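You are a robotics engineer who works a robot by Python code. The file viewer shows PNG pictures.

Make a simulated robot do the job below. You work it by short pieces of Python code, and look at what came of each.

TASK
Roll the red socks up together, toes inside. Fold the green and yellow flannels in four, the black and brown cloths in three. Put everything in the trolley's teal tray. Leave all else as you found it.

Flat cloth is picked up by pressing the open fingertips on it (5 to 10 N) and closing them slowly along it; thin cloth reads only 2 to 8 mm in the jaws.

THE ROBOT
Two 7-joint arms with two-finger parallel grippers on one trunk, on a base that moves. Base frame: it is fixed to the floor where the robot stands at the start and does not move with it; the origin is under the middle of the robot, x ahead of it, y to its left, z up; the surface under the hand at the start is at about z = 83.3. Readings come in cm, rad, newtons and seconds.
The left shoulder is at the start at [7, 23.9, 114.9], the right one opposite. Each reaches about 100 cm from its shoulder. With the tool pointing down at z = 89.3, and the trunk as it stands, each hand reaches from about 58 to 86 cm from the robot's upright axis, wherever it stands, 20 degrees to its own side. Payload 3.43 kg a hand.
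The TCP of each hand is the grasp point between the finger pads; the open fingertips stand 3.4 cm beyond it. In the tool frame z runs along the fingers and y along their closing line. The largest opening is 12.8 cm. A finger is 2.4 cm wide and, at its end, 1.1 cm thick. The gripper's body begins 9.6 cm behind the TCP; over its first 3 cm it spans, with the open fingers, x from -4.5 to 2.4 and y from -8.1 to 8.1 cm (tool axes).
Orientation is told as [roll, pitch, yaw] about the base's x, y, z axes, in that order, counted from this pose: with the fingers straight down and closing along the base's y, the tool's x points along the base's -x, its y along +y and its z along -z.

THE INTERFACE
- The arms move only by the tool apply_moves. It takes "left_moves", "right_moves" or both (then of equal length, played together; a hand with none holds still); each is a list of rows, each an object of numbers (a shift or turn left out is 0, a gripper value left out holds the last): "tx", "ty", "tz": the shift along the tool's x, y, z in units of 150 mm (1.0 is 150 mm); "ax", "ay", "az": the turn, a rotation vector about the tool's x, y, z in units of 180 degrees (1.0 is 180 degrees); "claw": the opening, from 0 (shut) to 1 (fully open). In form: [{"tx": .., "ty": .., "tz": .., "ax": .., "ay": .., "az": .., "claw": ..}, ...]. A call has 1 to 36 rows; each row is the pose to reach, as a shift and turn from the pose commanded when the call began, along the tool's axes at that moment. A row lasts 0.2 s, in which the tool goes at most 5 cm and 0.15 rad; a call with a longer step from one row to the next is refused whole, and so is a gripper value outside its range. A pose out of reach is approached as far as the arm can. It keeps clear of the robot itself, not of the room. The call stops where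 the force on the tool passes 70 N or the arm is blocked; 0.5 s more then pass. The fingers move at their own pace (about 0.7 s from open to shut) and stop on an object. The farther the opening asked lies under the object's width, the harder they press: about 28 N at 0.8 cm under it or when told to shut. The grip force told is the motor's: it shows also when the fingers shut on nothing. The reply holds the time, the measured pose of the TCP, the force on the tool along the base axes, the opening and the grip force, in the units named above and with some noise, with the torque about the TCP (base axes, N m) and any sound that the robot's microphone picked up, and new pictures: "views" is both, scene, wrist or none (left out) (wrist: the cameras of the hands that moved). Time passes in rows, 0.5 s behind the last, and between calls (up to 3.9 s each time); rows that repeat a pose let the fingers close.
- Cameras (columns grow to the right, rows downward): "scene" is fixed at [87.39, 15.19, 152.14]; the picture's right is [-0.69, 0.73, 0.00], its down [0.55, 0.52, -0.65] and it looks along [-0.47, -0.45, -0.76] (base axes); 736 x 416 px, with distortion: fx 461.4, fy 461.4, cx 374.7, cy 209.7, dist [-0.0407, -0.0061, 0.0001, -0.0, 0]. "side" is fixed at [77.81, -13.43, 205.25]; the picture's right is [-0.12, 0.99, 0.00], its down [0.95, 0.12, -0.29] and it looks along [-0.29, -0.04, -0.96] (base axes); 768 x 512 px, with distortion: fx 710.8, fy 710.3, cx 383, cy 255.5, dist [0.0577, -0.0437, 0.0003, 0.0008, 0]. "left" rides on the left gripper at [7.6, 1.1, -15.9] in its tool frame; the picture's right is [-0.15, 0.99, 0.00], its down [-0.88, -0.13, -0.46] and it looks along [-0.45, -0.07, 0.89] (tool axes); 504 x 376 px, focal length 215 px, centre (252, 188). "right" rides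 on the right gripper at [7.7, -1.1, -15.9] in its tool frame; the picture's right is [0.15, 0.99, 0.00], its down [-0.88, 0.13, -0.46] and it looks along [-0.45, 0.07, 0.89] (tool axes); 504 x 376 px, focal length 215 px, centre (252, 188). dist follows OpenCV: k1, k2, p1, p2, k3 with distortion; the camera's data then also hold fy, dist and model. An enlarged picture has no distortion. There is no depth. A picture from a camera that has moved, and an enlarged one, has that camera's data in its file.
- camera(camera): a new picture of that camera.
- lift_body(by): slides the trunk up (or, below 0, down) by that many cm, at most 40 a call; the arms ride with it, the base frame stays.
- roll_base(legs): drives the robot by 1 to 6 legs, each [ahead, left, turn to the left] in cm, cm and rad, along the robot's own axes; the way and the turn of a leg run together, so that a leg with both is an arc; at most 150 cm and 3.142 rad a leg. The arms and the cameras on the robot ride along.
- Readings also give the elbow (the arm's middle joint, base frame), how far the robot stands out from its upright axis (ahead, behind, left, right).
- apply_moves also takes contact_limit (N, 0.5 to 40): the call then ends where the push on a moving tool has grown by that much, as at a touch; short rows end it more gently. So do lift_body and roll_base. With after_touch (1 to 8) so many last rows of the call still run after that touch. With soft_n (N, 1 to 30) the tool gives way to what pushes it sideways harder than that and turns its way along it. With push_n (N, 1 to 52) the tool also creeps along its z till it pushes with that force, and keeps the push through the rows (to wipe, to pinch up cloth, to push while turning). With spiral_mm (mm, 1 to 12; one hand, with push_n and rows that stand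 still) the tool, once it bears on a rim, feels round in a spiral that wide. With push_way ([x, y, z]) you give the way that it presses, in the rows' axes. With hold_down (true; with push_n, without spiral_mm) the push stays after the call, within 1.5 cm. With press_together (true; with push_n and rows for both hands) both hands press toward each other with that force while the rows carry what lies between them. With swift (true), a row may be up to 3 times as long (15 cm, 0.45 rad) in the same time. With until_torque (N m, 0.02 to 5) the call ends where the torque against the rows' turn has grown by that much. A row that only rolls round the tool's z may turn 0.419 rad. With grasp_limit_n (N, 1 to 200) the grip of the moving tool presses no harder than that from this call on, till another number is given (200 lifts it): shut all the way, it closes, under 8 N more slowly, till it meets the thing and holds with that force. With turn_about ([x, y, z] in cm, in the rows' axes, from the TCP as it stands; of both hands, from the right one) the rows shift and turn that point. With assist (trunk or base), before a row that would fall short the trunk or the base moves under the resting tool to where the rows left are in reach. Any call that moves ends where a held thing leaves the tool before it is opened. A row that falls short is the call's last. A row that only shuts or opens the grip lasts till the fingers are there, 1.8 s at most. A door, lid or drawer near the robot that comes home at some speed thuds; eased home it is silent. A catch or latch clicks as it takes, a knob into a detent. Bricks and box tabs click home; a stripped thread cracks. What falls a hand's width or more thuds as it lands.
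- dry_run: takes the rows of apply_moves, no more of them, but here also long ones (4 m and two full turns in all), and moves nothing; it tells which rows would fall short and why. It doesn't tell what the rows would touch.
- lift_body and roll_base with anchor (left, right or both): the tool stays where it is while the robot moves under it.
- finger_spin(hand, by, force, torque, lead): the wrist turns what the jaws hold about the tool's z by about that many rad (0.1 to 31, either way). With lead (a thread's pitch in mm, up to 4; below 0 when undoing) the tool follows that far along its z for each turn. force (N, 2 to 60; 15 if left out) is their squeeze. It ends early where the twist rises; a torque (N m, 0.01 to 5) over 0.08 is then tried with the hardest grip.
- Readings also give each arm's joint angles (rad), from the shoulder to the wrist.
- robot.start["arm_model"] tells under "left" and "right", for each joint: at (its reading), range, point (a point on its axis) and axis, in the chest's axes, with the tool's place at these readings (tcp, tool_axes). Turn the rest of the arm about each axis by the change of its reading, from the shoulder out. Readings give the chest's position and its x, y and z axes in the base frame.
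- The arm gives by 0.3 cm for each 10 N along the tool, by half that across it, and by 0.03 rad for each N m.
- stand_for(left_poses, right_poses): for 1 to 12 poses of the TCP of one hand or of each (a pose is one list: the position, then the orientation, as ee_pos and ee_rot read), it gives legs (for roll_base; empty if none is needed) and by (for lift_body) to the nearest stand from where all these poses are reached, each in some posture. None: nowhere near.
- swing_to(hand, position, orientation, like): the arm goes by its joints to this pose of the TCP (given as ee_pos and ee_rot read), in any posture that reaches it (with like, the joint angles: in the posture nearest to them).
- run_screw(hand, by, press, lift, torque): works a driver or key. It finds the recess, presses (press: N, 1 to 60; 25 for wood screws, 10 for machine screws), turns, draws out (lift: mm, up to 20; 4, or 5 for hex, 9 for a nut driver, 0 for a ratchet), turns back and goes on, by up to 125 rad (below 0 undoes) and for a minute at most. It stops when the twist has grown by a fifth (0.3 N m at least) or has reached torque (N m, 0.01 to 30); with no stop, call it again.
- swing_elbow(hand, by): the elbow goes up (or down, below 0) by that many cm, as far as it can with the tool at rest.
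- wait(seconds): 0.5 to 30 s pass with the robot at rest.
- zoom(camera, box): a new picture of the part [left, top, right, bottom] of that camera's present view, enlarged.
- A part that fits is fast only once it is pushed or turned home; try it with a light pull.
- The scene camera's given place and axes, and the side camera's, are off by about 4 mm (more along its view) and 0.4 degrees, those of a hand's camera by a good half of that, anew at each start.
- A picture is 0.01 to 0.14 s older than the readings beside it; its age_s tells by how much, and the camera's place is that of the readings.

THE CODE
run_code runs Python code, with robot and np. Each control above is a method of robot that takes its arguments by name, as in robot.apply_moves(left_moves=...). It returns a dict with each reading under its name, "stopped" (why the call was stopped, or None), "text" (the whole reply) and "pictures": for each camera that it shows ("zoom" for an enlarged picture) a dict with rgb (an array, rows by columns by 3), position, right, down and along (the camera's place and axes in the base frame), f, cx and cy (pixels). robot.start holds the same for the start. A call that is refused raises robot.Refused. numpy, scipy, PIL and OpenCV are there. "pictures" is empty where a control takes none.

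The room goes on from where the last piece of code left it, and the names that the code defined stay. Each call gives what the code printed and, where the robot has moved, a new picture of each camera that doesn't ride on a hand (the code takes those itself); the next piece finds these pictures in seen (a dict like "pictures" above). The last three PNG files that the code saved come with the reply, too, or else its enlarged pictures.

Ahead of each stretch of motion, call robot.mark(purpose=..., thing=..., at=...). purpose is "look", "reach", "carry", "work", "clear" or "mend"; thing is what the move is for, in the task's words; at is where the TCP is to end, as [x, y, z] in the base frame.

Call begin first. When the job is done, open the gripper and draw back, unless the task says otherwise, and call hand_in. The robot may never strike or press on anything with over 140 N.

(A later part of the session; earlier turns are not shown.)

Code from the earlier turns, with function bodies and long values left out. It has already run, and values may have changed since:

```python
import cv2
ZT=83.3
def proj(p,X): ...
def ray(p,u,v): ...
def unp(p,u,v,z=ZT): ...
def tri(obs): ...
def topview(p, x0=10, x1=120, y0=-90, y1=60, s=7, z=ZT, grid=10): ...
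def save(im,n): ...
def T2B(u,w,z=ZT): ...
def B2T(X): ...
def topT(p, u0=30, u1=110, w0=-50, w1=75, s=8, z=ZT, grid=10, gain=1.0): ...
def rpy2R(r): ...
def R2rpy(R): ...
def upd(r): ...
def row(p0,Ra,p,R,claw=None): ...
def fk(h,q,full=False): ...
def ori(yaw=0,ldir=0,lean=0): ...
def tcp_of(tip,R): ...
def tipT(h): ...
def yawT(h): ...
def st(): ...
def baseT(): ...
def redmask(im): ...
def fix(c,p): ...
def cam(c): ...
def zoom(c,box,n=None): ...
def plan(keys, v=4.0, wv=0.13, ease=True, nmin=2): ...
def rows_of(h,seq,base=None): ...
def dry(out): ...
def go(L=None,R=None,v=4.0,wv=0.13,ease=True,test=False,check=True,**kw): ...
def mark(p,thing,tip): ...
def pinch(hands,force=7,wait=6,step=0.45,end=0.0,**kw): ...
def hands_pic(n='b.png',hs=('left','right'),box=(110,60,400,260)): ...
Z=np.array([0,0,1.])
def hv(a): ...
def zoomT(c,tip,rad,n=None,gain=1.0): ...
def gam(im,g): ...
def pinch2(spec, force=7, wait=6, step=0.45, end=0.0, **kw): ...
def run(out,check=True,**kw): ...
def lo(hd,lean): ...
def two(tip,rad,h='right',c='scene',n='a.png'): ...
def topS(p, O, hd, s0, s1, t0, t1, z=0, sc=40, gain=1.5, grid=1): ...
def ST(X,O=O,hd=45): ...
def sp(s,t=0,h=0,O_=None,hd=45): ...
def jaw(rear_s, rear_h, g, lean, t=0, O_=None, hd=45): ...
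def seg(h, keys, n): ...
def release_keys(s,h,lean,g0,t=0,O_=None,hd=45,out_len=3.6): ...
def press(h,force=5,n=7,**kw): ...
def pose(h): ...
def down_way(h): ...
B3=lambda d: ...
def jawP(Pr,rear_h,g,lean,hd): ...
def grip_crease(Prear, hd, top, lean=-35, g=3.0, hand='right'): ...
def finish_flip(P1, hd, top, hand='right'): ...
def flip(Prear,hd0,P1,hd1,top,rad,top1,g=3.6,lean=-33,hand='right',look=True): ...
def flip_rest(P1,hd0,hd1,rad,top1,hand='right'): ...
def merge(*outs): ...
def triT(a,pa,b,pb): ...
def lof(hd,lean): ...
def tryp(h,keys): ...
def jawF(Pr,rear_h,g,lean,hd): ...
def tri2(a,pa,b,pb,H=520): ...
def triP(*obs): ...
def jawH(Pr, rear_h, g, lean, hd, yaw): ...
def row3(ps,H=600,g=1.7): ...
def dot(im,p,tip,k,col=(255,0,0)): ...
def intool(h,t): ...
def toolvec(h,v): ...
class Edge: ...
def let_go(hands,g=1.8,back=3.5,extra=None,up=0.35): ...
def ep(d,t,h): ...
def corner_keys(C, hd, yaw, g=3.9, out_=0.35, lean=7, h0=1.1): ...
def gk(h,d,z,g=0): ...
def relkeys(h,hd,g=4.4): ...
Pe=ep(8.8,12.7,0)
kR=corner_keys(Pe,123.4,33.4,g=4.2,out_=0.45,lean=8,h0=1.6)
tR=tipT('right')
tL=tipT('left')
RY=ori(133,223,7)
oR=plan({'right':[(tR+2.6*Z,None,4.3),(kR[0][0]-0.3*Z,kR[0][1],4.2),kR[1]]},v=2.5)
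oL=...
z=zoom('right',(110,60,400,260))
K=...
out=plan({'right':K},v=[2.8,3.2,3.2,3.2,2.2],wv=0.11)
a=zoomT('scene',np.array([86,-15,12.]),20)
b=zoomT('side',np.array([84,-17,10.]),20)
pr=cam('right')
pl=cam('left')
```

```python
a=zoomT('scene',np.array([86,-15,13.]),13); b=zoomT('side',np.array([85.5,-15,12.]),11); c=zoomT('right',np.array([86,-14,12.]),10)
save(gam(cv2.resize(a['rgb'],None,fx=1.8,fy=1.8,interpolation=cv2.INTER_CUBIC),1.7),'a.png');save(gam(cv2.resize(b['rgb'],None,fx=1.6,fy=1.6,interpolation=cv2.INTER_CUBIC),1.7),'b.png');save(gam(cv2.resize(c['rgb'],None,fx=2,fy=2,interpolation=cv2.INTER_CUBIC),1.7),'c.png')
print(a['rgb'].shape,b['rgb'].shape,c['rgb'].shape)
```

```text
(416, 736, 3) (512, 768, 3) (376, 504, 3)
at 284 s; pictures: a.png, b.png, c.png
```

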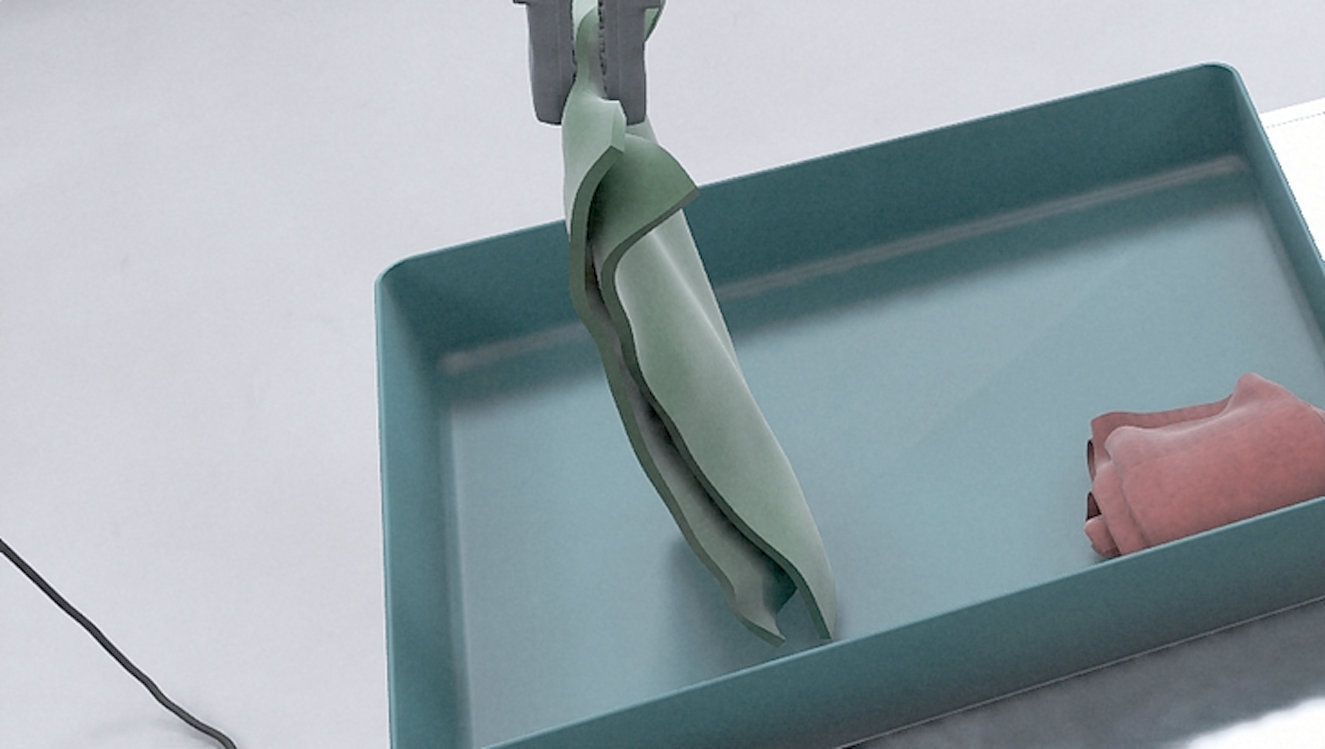

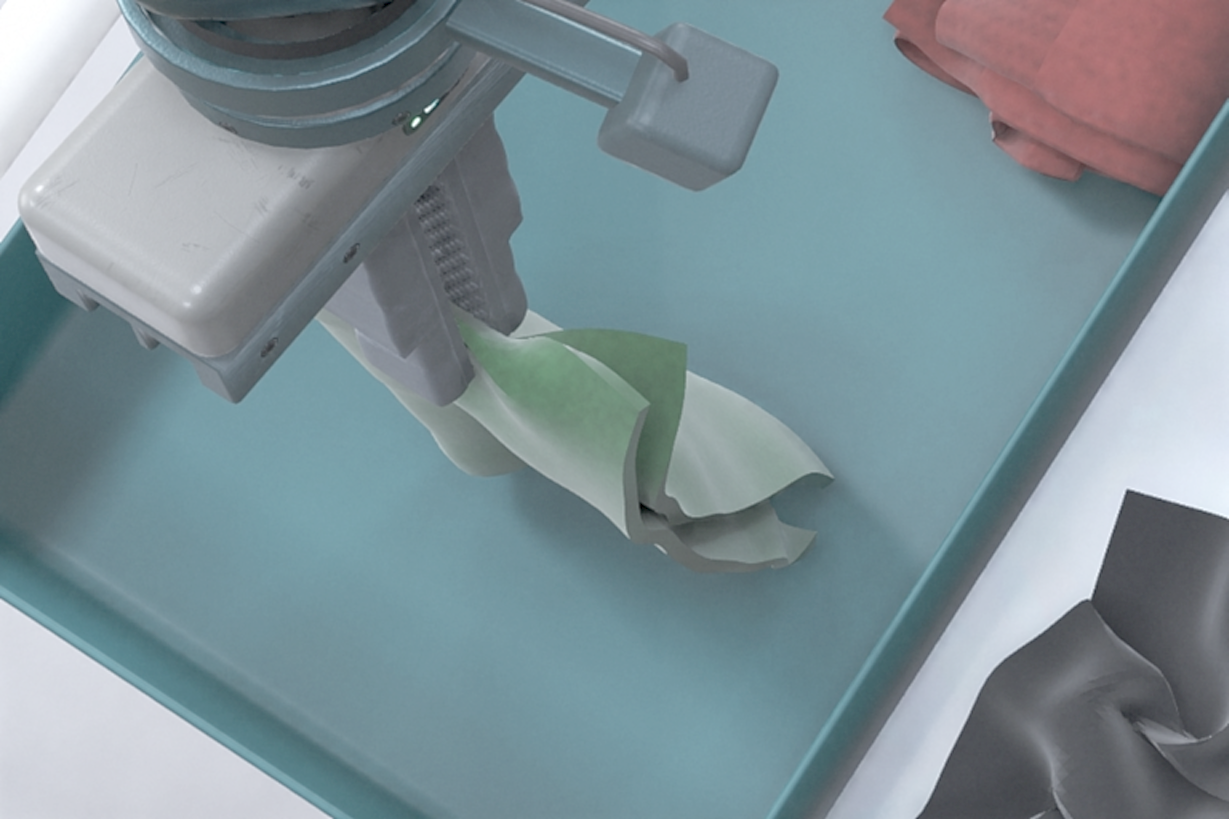

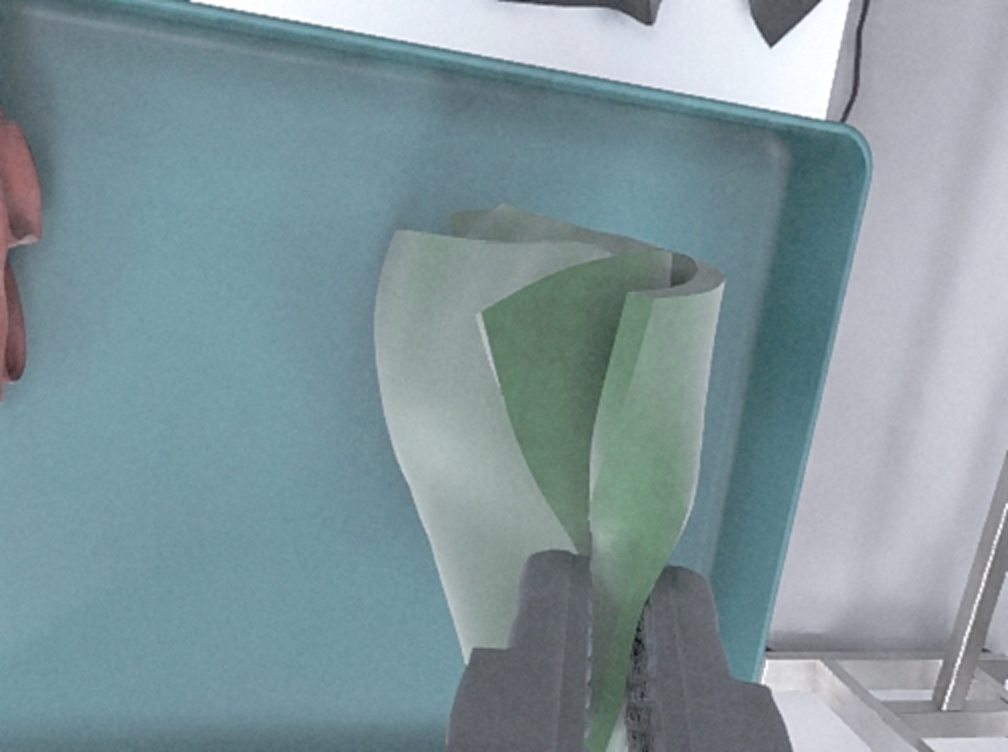

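```python
print(triP((a,832,637,1.8),(b,833,478,1.6),(c,398,232,2)))
print(triP((a,783,642,1.8),(b,816,533,1.6),(c,452,213,2)))
print(triP((a,697,190,1.8),(b,686,345,1.6),(c,482,314,2)))
print(triP((a,620,140,1.8),(b,647,405,1.6),(c,630,293,2)))
for hh in(3,4,5,6): t=B2T(unp(b,485/1.6,474/1.6,ZT+hh)); print(hh,t)
```

```text
(array([ 84.6 , -11.85,   0.88]), array([0.25, 0.15, 0.15]))
(array([ 86.05, -10.95,   2.46]), array([0.19, 0.14, 0.15]))
(array([ 82.25, -10.76,  23.89]), array([0.24, 0.06, 0.21]))
(array([83.54, -9.8 , 27.03]), array([0.25, 0.11, 0.15]))
3 [ 89.6  -20.08  86.3 ]
4 [ 89.48 -19.75  87.3 ]
5 [ 89.37 -19.41  88.3 ]
6 [ 89.25 -19.08  89.3 ]
at 284 s; pictures: none, as the robot has not moved
```

```python
a=zoomT('scene',np.array([86,-15,8.]),13); b=zoomT('side',np.array([85.5,-15,8.]),11); c=cam('left')
save(gam(cv2.resize(a['rgb'],None,fx=1.8,fy=1.8,interpolation=cv2.INTER_CUBIC),1.7),'a.png');save(topT(b,76,98,-27,-4,s=40,z=ZT+1.5,grid=2,gain=1.6),'b.png')
```

```text
at 284 s; pictures: a.png, b.png
```

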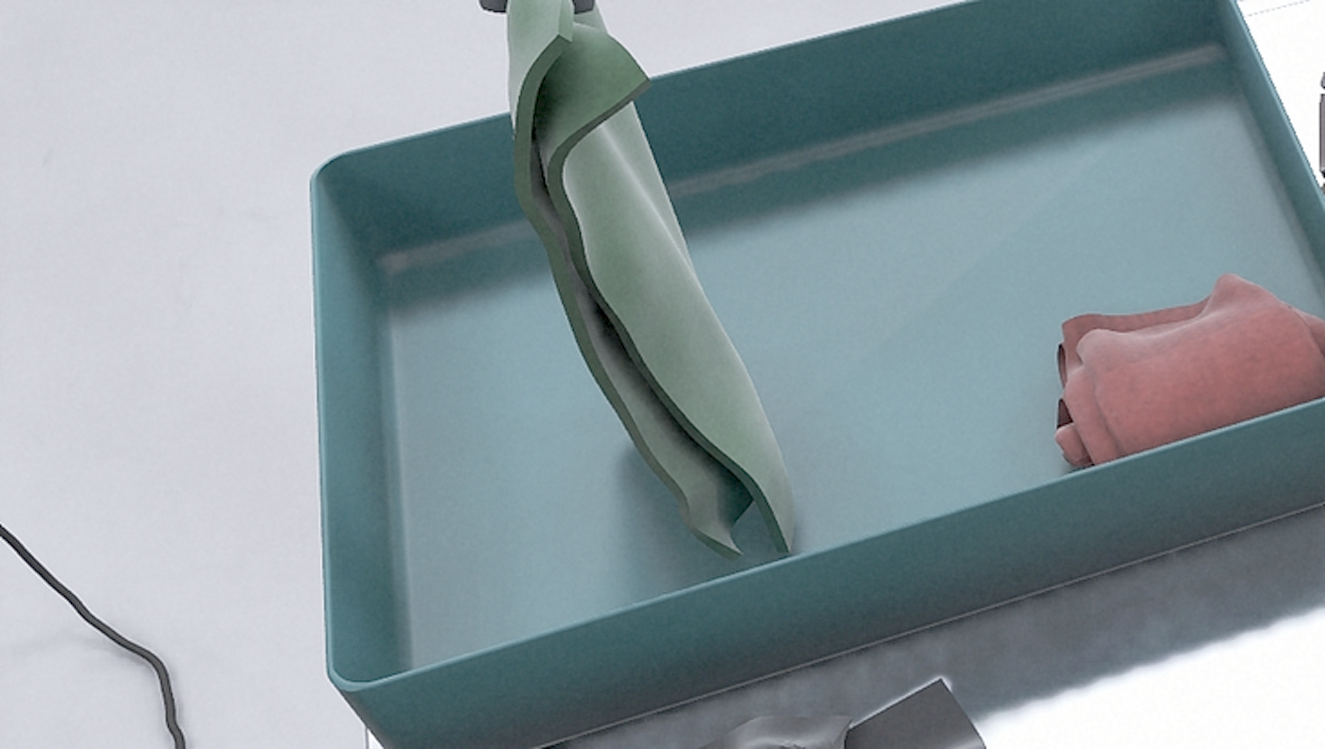

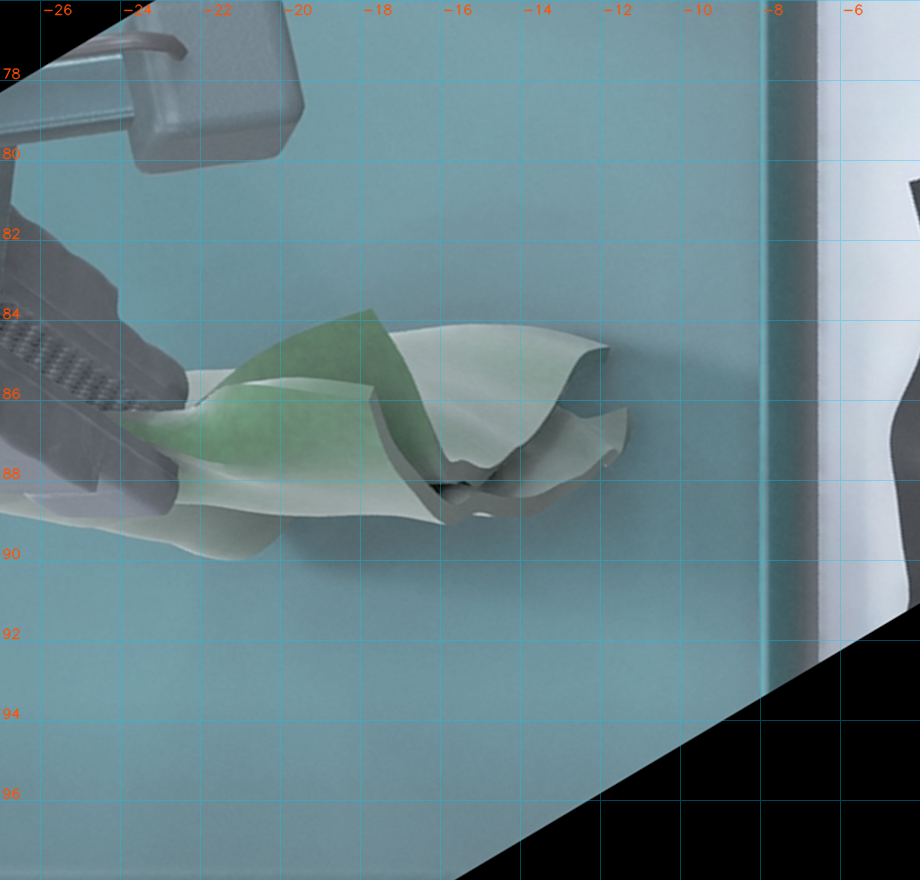

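```python
w_=-15.7
K=[(np.array([80.0,w_,24.3]),ori(-90,180,14),0),(np.array([83.5,w_,20.5]),ori(-90,180,15),0),(np.array([89.5,w_,15.3]),ori(-90,180,20),0),(np.array([96.0,w_,10.6]),ori(-90,180,27),0)]
out=plan({'right':K},v=[1.8,1.5,1.6,1.6],wv=0.11); print(len(out['right']),dry(out))
mark('work','green flannel',K[-1][0])
run(out); st()
a=zoomT('scene',np.array([89,-15,5.]),13); b=zoomT('side',np.array([88,-15,3.]),13); c=cam('right')
save(gam(cv2.resize(a['rgb'],None,fx=1.6,fy=1.6,interpolation=cv2.INTER_CUBIC),1.7),'a.png');save(np.hstack([topT(b,76,101,-27,-4,s=30,z=ZT+0.7,grid=2,gain=1.6),topT(c,76,101,-27,-4,s=30,z=ZT+0.7,grid=2,gain=1.6)]),'b.png')
```

```text
18 every row is in reach
left tip [73.49 37.49 13.02] yaw 133 w 4.16 g 0.0 F [-0.3, -0.2, -0.7] q [ 1.62  0.59 -1.92  1.55 -1.65  1.27  0.16]
right tip [ 95.96 -15.71  10.48] yaw -90 w 0.78 g 19.9 F [-0.2, -0.7, -0.5] q [ 1.46  0.41 -1.84  0.79 -1.64  0.84 -1.1 ]
at 288 s; pictures: scene, side, a.png, b.png
```

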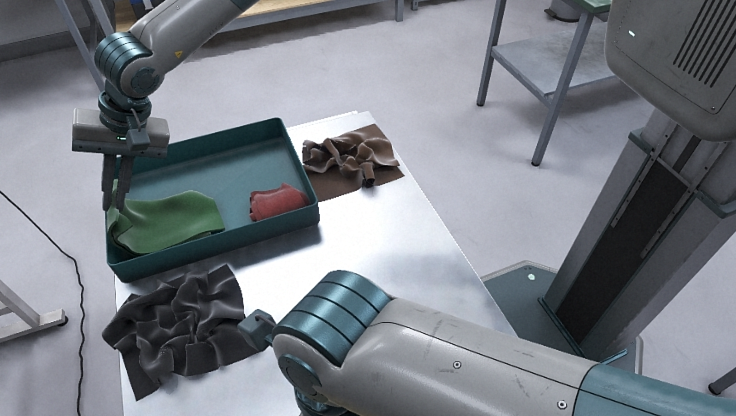

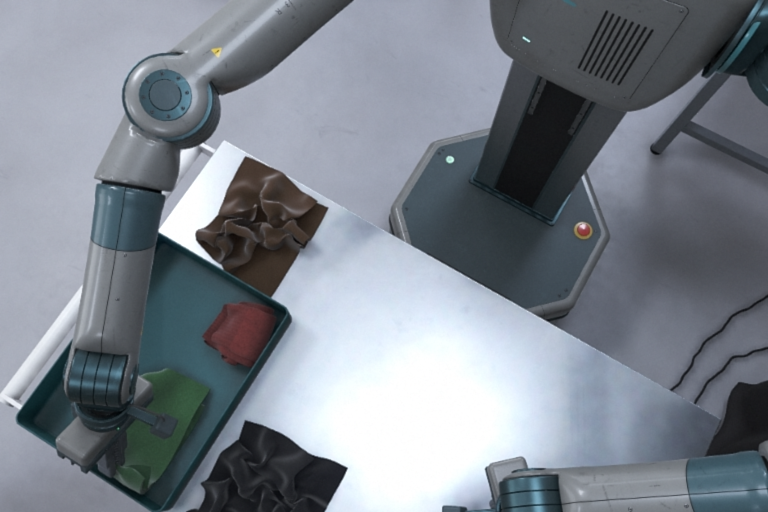

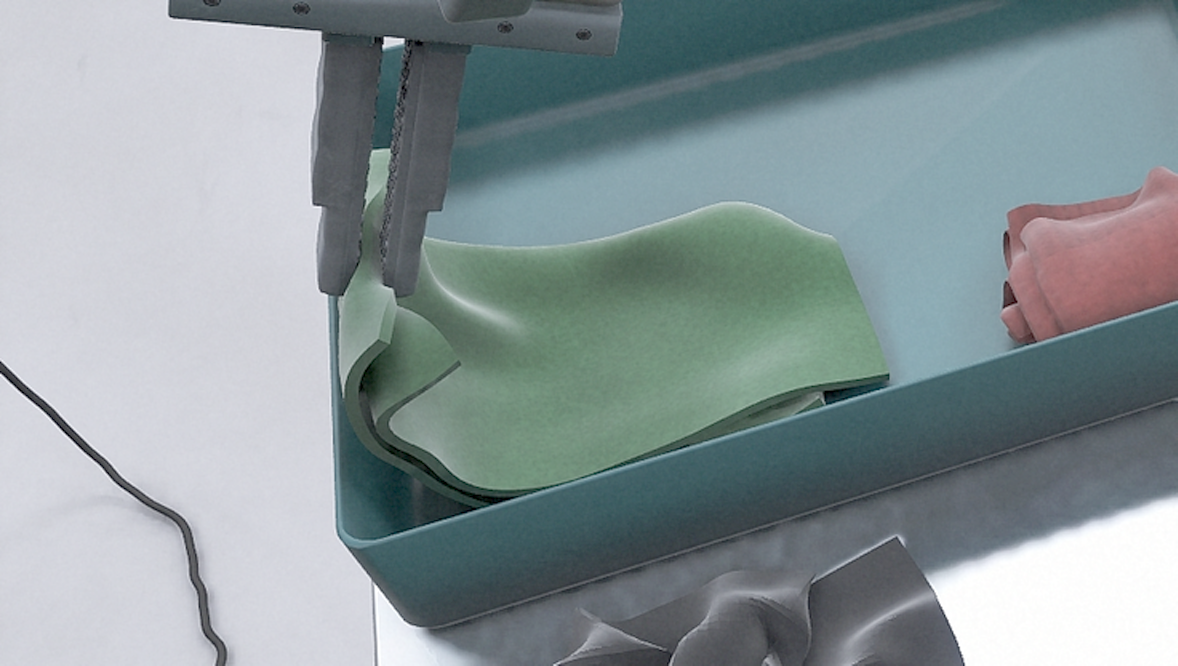

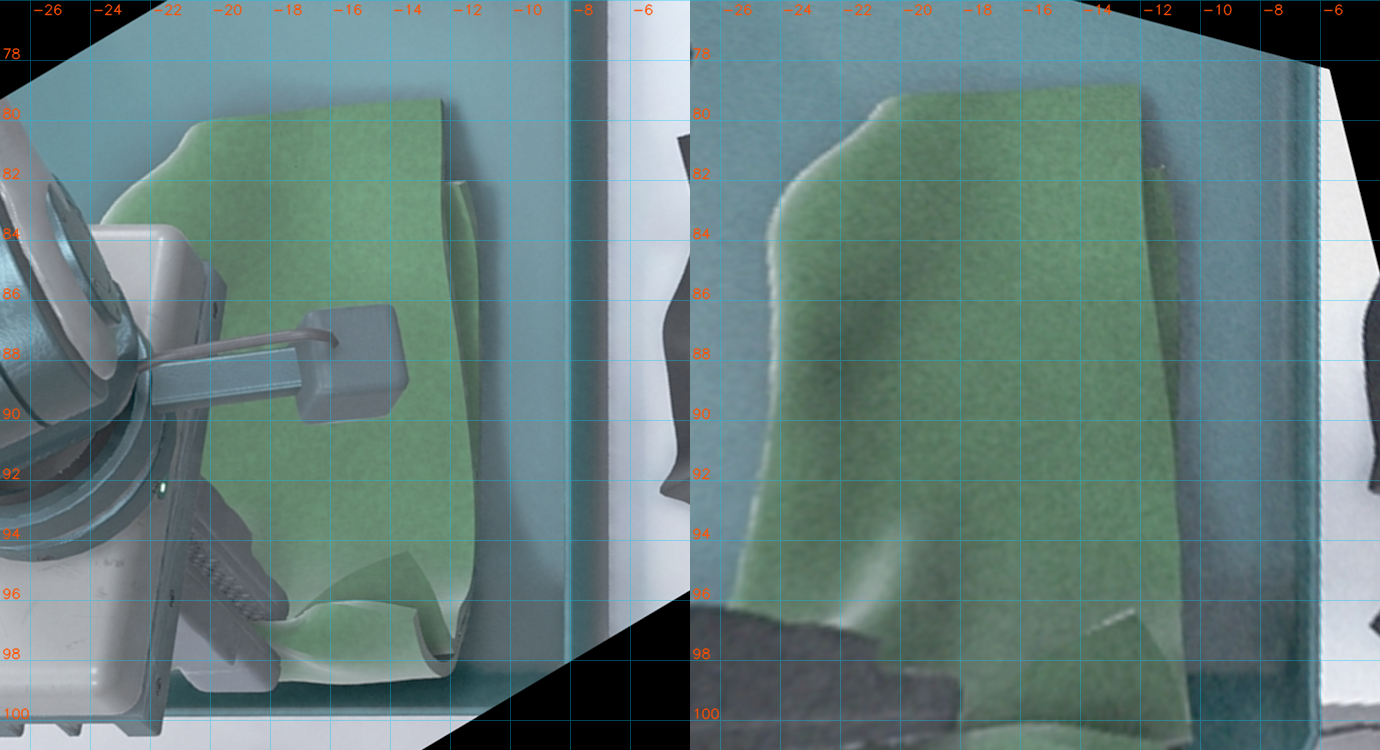

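```python
a=zoomT('scene',np.array([82,-16,1.]),7); b=zoomT('side',np.array([82,-17,1.]),8); c=zoomT('right',np.array([82,-17,1.]),8)
save(gam(cv2.resize(a['rgb'],None,fx=1.8,fy=1.8,interpolation=cv2.INTER_CUBIC),1.7),'a.png');save(row3([b,c],600,1.7),'b.png')
```

```text
at 288 s; pictures: a.png, b.png
```

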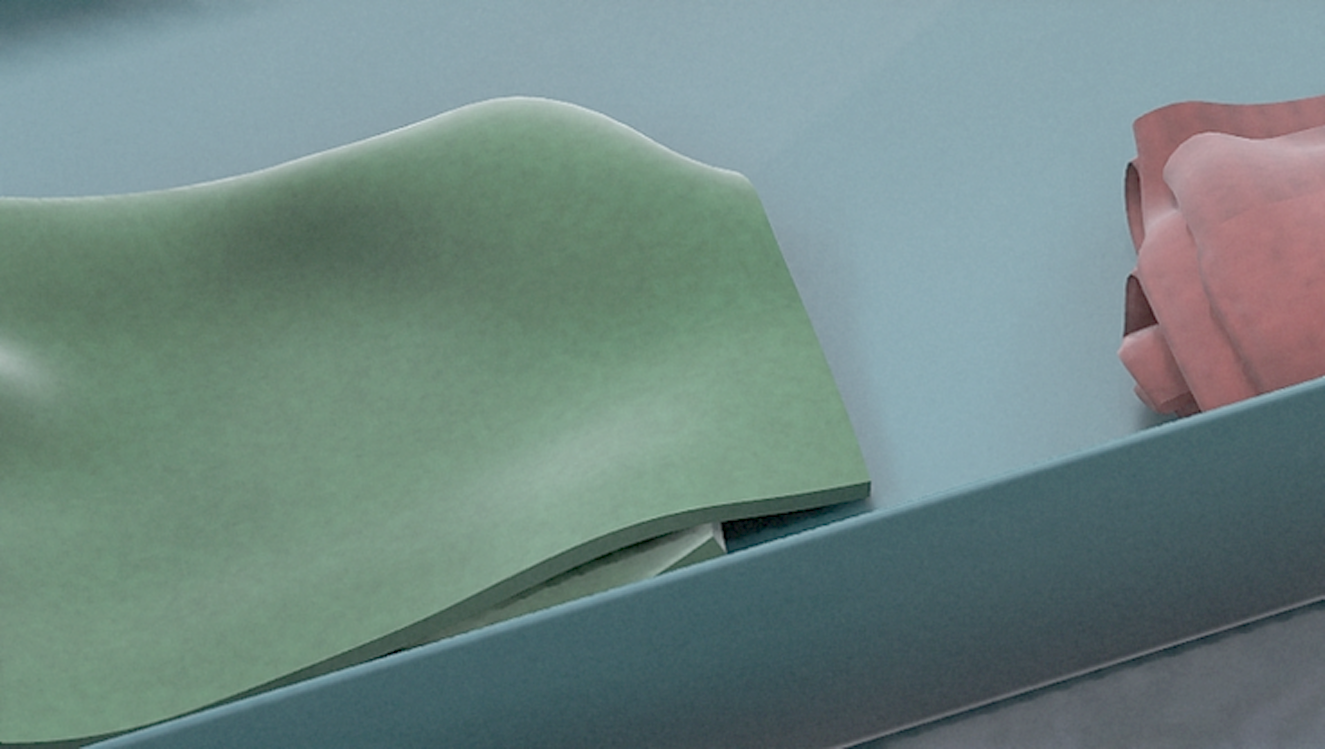

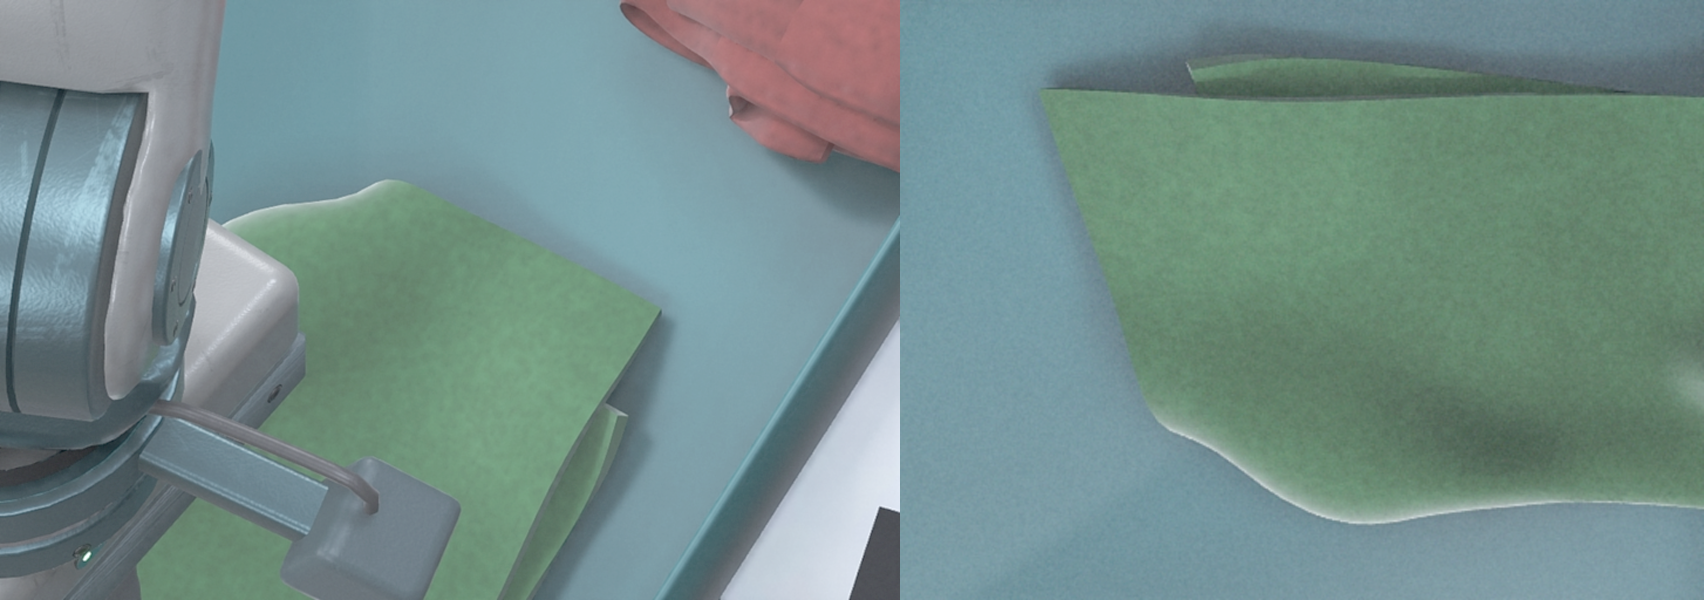

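```python
K=[(np.array([95.5,-15.3,16.0]),ori(-90,180,24),0),(np.array([92.5,-15.0,21.3]),ori(-90,180,20),0)]
mark('mend','green flannel',K[-1][0])
go(R=K,v=1.6); st()
def trayshots(C=(87,-16,4),r=13,z=0.7,box=(76,101,-27,-4)):
    a=zoomT('scene',np.array(C,float),r); b=zoomT('side',np.array(C,float),r+1); c=cam('right')
    save(gam(cv2.resize(a['rgb'],None,fx=1.6,fy=1.6,interpolation=cv2.INTER_CUBIC),1.7),'a.png');save(np.hstack([topT(b,*box,s=30,z=ZT+z,grid=2,gain=1.6),topT(c,*box,s=30,z=ZT+z,grid=2,gain=1.6)]),'b.png')
    return a,b,c
a,b,c=trayshots((88,-16,7))
```

```text
left tip [73.49 37.46 13.01] yaw 133 w 4.16 g 0.0 F [-0.1, 0.1, -0.7] q [ 1.62  0.59 -1.92  1.54 -1.66  1.26  0.16]
right tip [ 92.38 -15.02  21.35] yaw -90 w 0.78 g 19.9 F [0.0, -0.8, -0.5] q [ 1.64  0.48 -1.85  0.97 -1.55  1.09 -1.05]
at 291 s; pictures: scene, side, a.png, b.png
```

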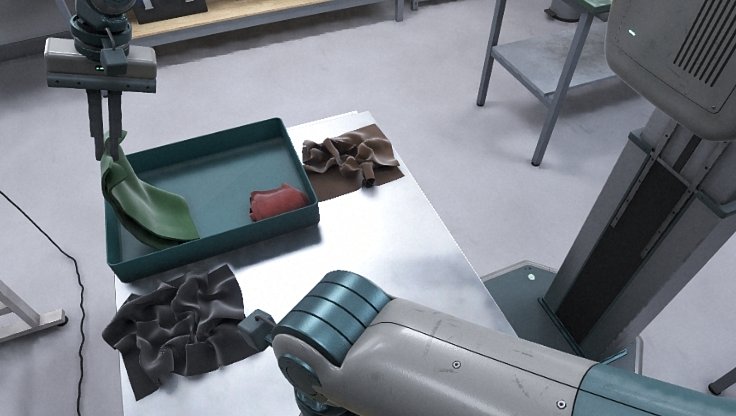

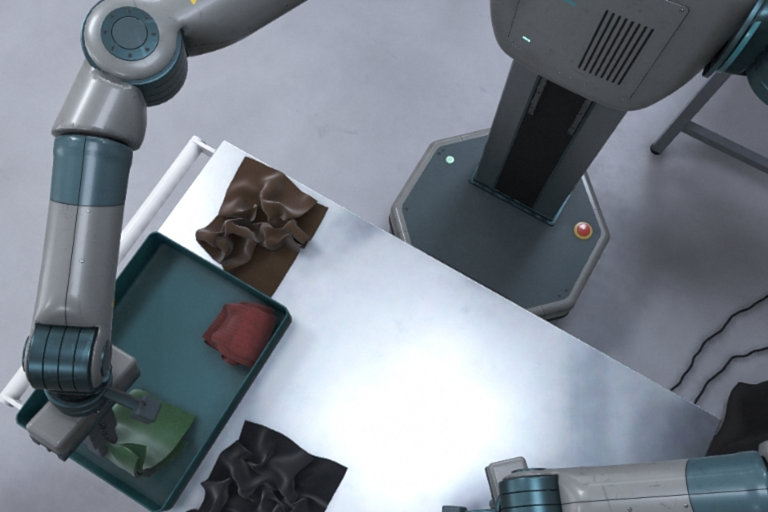

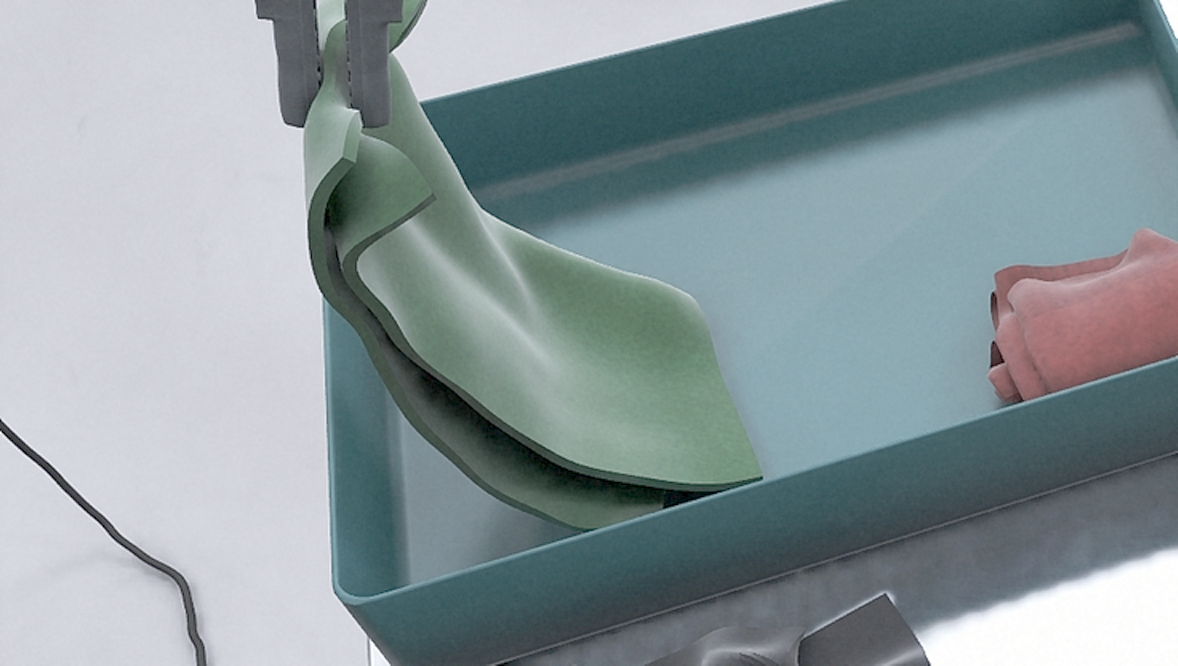

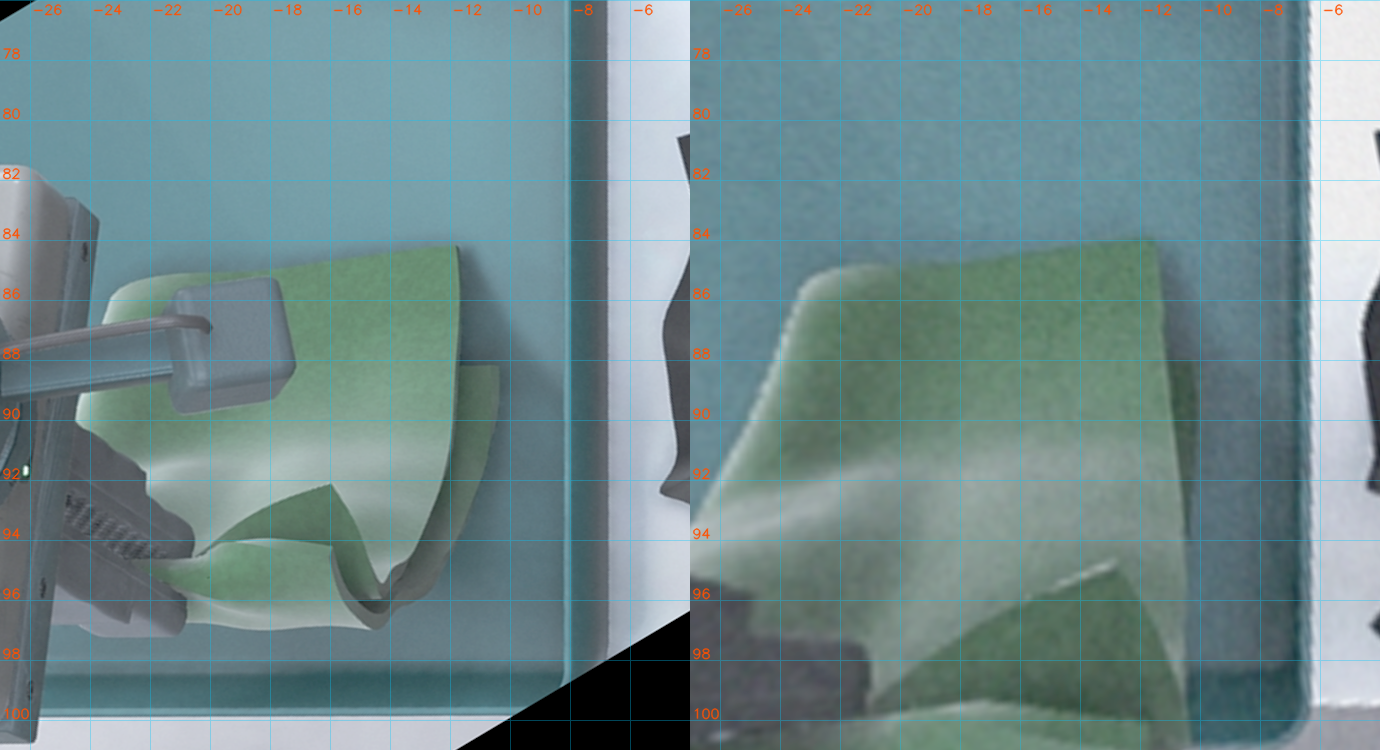

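```python
K=[(np.array([89.5,-16.5,25.5]),ori(-110,180,16),0),(np.array([86,-17.5,26.5]),ori(-160,180,10),0),(np.array([83.5,-17.5,26.5]),ori(-215,180,8),0),(np.array([81.5,-17.3,26.0]),ori(-270,180,12),0)]
out=plan({'right':K},v=1.8,wv=0.14); print(len(out['right']),dry(out))
mark('mend','green flannel',K[-1][0])
run(out); st()
a,b,c=trayshots((82,-17,12),14,1.5,(72,97,-29,-6))
```

```text
25 right hand would fall short: row 25 (row 25: joint 7 at its end (1 is at the shoulder); short by 0.0 cm and 1.047 rad; another posture of the arm reaches the last pose; with assist the robot looks for a place from which the rows are in reach)
Traceback (most recent call last):
  File "code92", line 4, in <module>
    run(out); st()
    ~~~^^^^^
  File "code16", line 5, in run
    if 'fall short' in t: raise RuntimeError('DRY: '+t)
                          ^^^^^^^^^^^^^^^^^^^^^^^^^^^^^
RuntimeError: DRY: right hand would fall short: row 25 (row 25: joint 7 at its end (1 is at the shoulder); short by 0.0 cm and 1.047 rad; another posture of the arm reaches the last pose; with assist the robot looks for a place from which the rows are in reach)
at 291 s; pictures: scene, side
```

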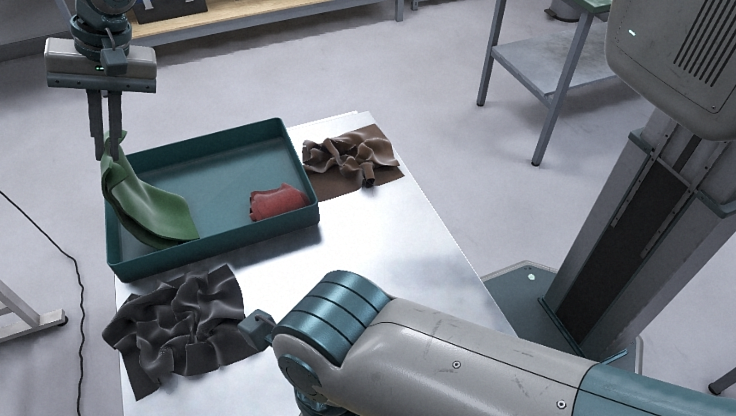

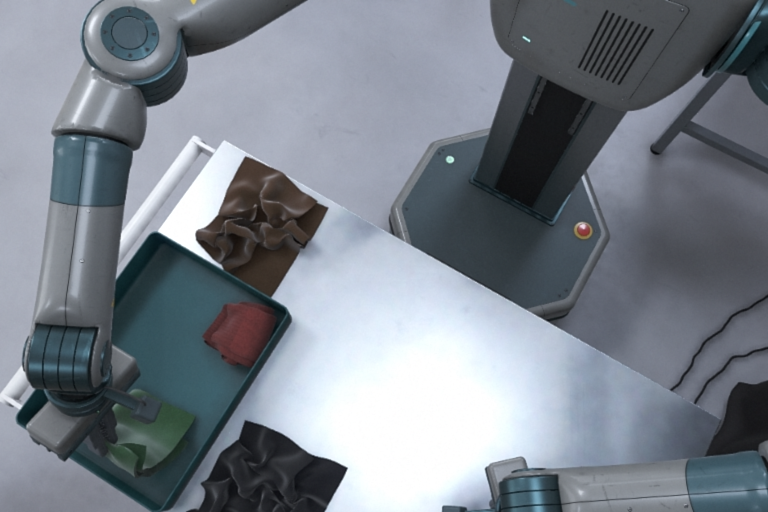

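```python
rr=rows_of('right',out['right']); print([(round(r['ax'],2),round(r['ay'],2),round(r['az'],2)) for r in rr[-4:]])
```

```text
[(0.01, -0.07, 0.91), (0.01, -0.07, 0.95), (0.0, -0.07, 0.98), (0.0, 0.07, -1.0)]
at 291 s; pictures: none, as the robot has not moved
```

```python
K2=[(np.array([86.5,-17.3,23.3]),ori(-270,180,15),0),(np.array([91.5,-17.0,20.8]),ori(-270,180,20),0)]
o1={'right':out['right'][:13]}; o2={'right':out['right'][13:]}
print(dry({'right':out['right'][:-1]}))
mark('mend','green flannel',K[-1][0])
run(o1); run(o2); st()
a,b,c=trayshots((82,-17,12),14,1.5,(72,97,-29,-6))
```

```text
every row is in reach
left tip [73.49 37.45 13.02] yaw 133 w 4.16 g 0.1 F [-0.2, 0.5, -0.4] q [ 1.62  0.59 -1.92  1.54 -1.65  1.27  0.16]
right tip [ 81.48 -17.3   26.03] yaw 90 w 0.7 g 17.5 F [0.4, -0.5, -0.7] q [ 1.84  0.67 -1.99  1.36 -1.44  1.21  2.23]
at 298 s; pictures: scene, side, a.png, b.png
```

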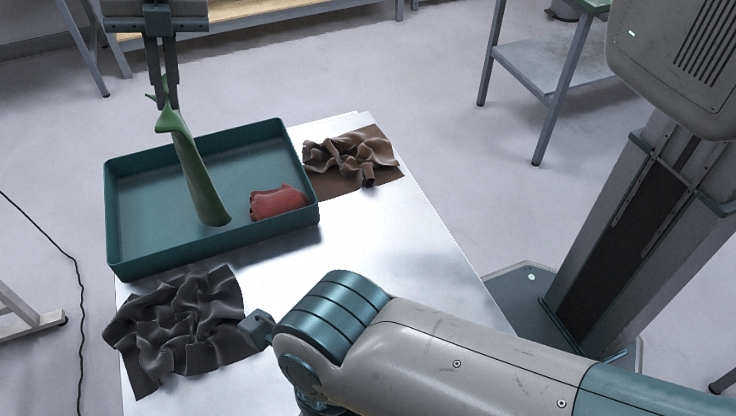

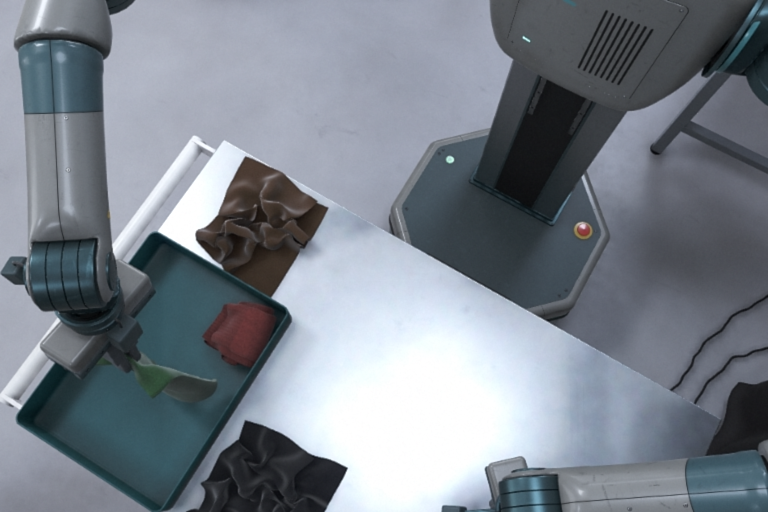

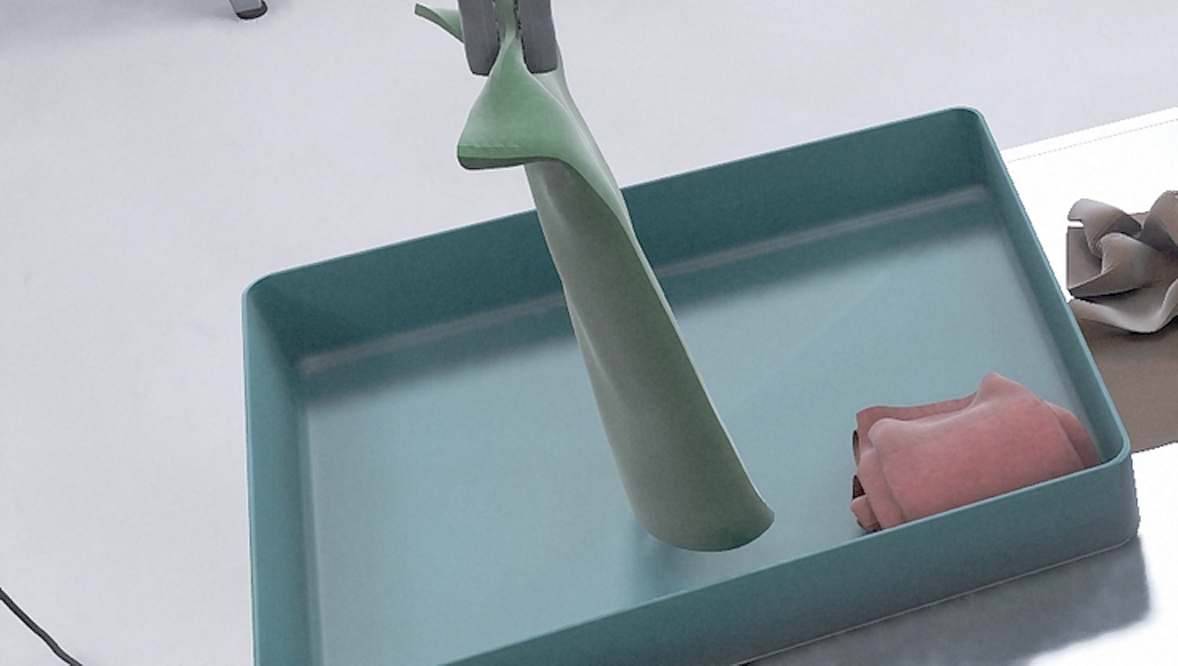

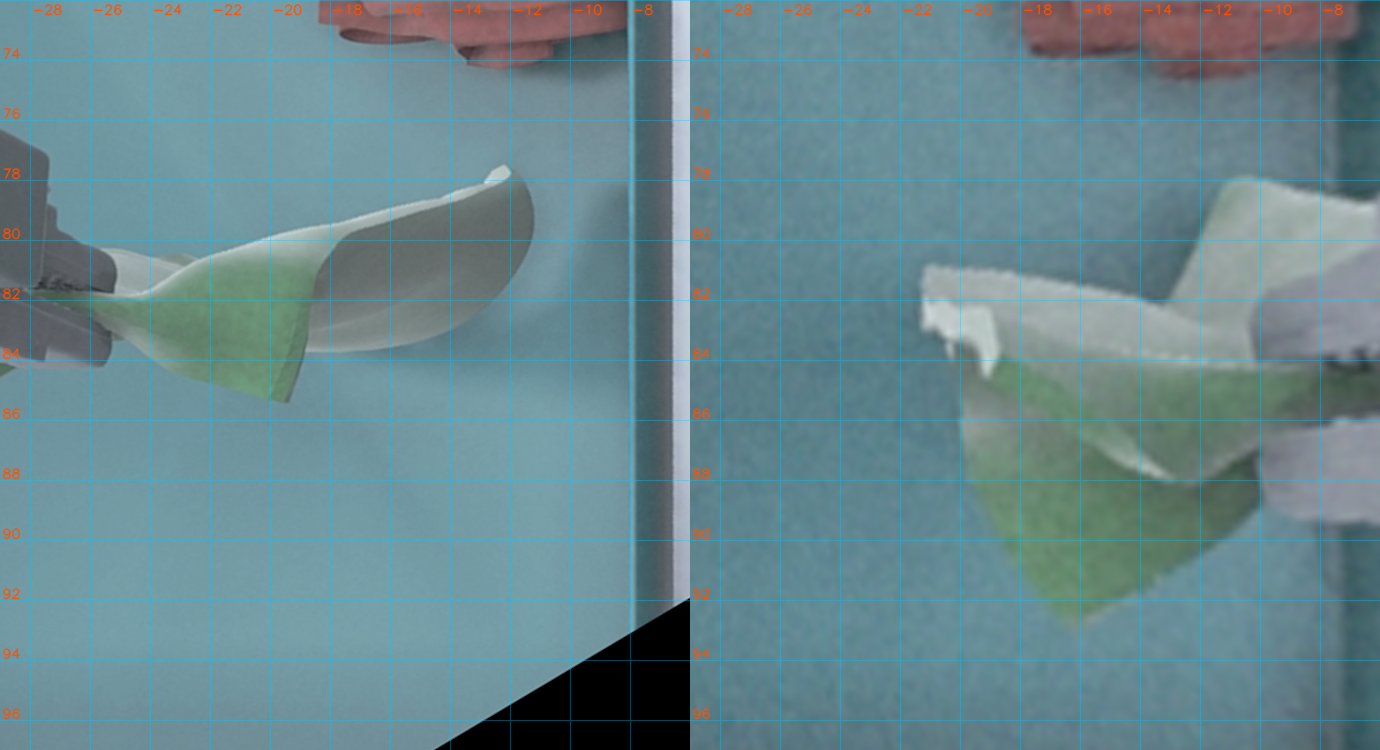

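```python
w_=-16.6
K=[(np.array([86.0,-17.0,23.3]),ori(-270,180,15),0),(np.array([91.3,w_,20.8]),ori(-270,180,20),0),(np.array([95.0,w_,16.0]),ori(-270,180,24),0),(np.array([96.0,w_,12.5]),ori(-270,180,26),0)]
mark('work','green flannel',K[-1][0])
go(R=K,v=1.6); st()
a,b,c=trayshots((90,-16,5),13,0.7)
```

```text
left tip [73.49 37.48 13.02] yaw 133 w 4.16 g 0.1 F [0.3, 0.3, -0.4] q [ 1.62  0.59 -1.92  1.55 -1.65  1.27  0.16]
right tip [ 96.07 -16.54  12.46] yaw 90 w 0.68 g 17.1 F [0.0, -1.0, -0.2] q [ 1.51  0.42 -1.93  0.79 -1.53  0.84  2.02]
at 301 s; pictures: scene, side, a.png, b.png
```

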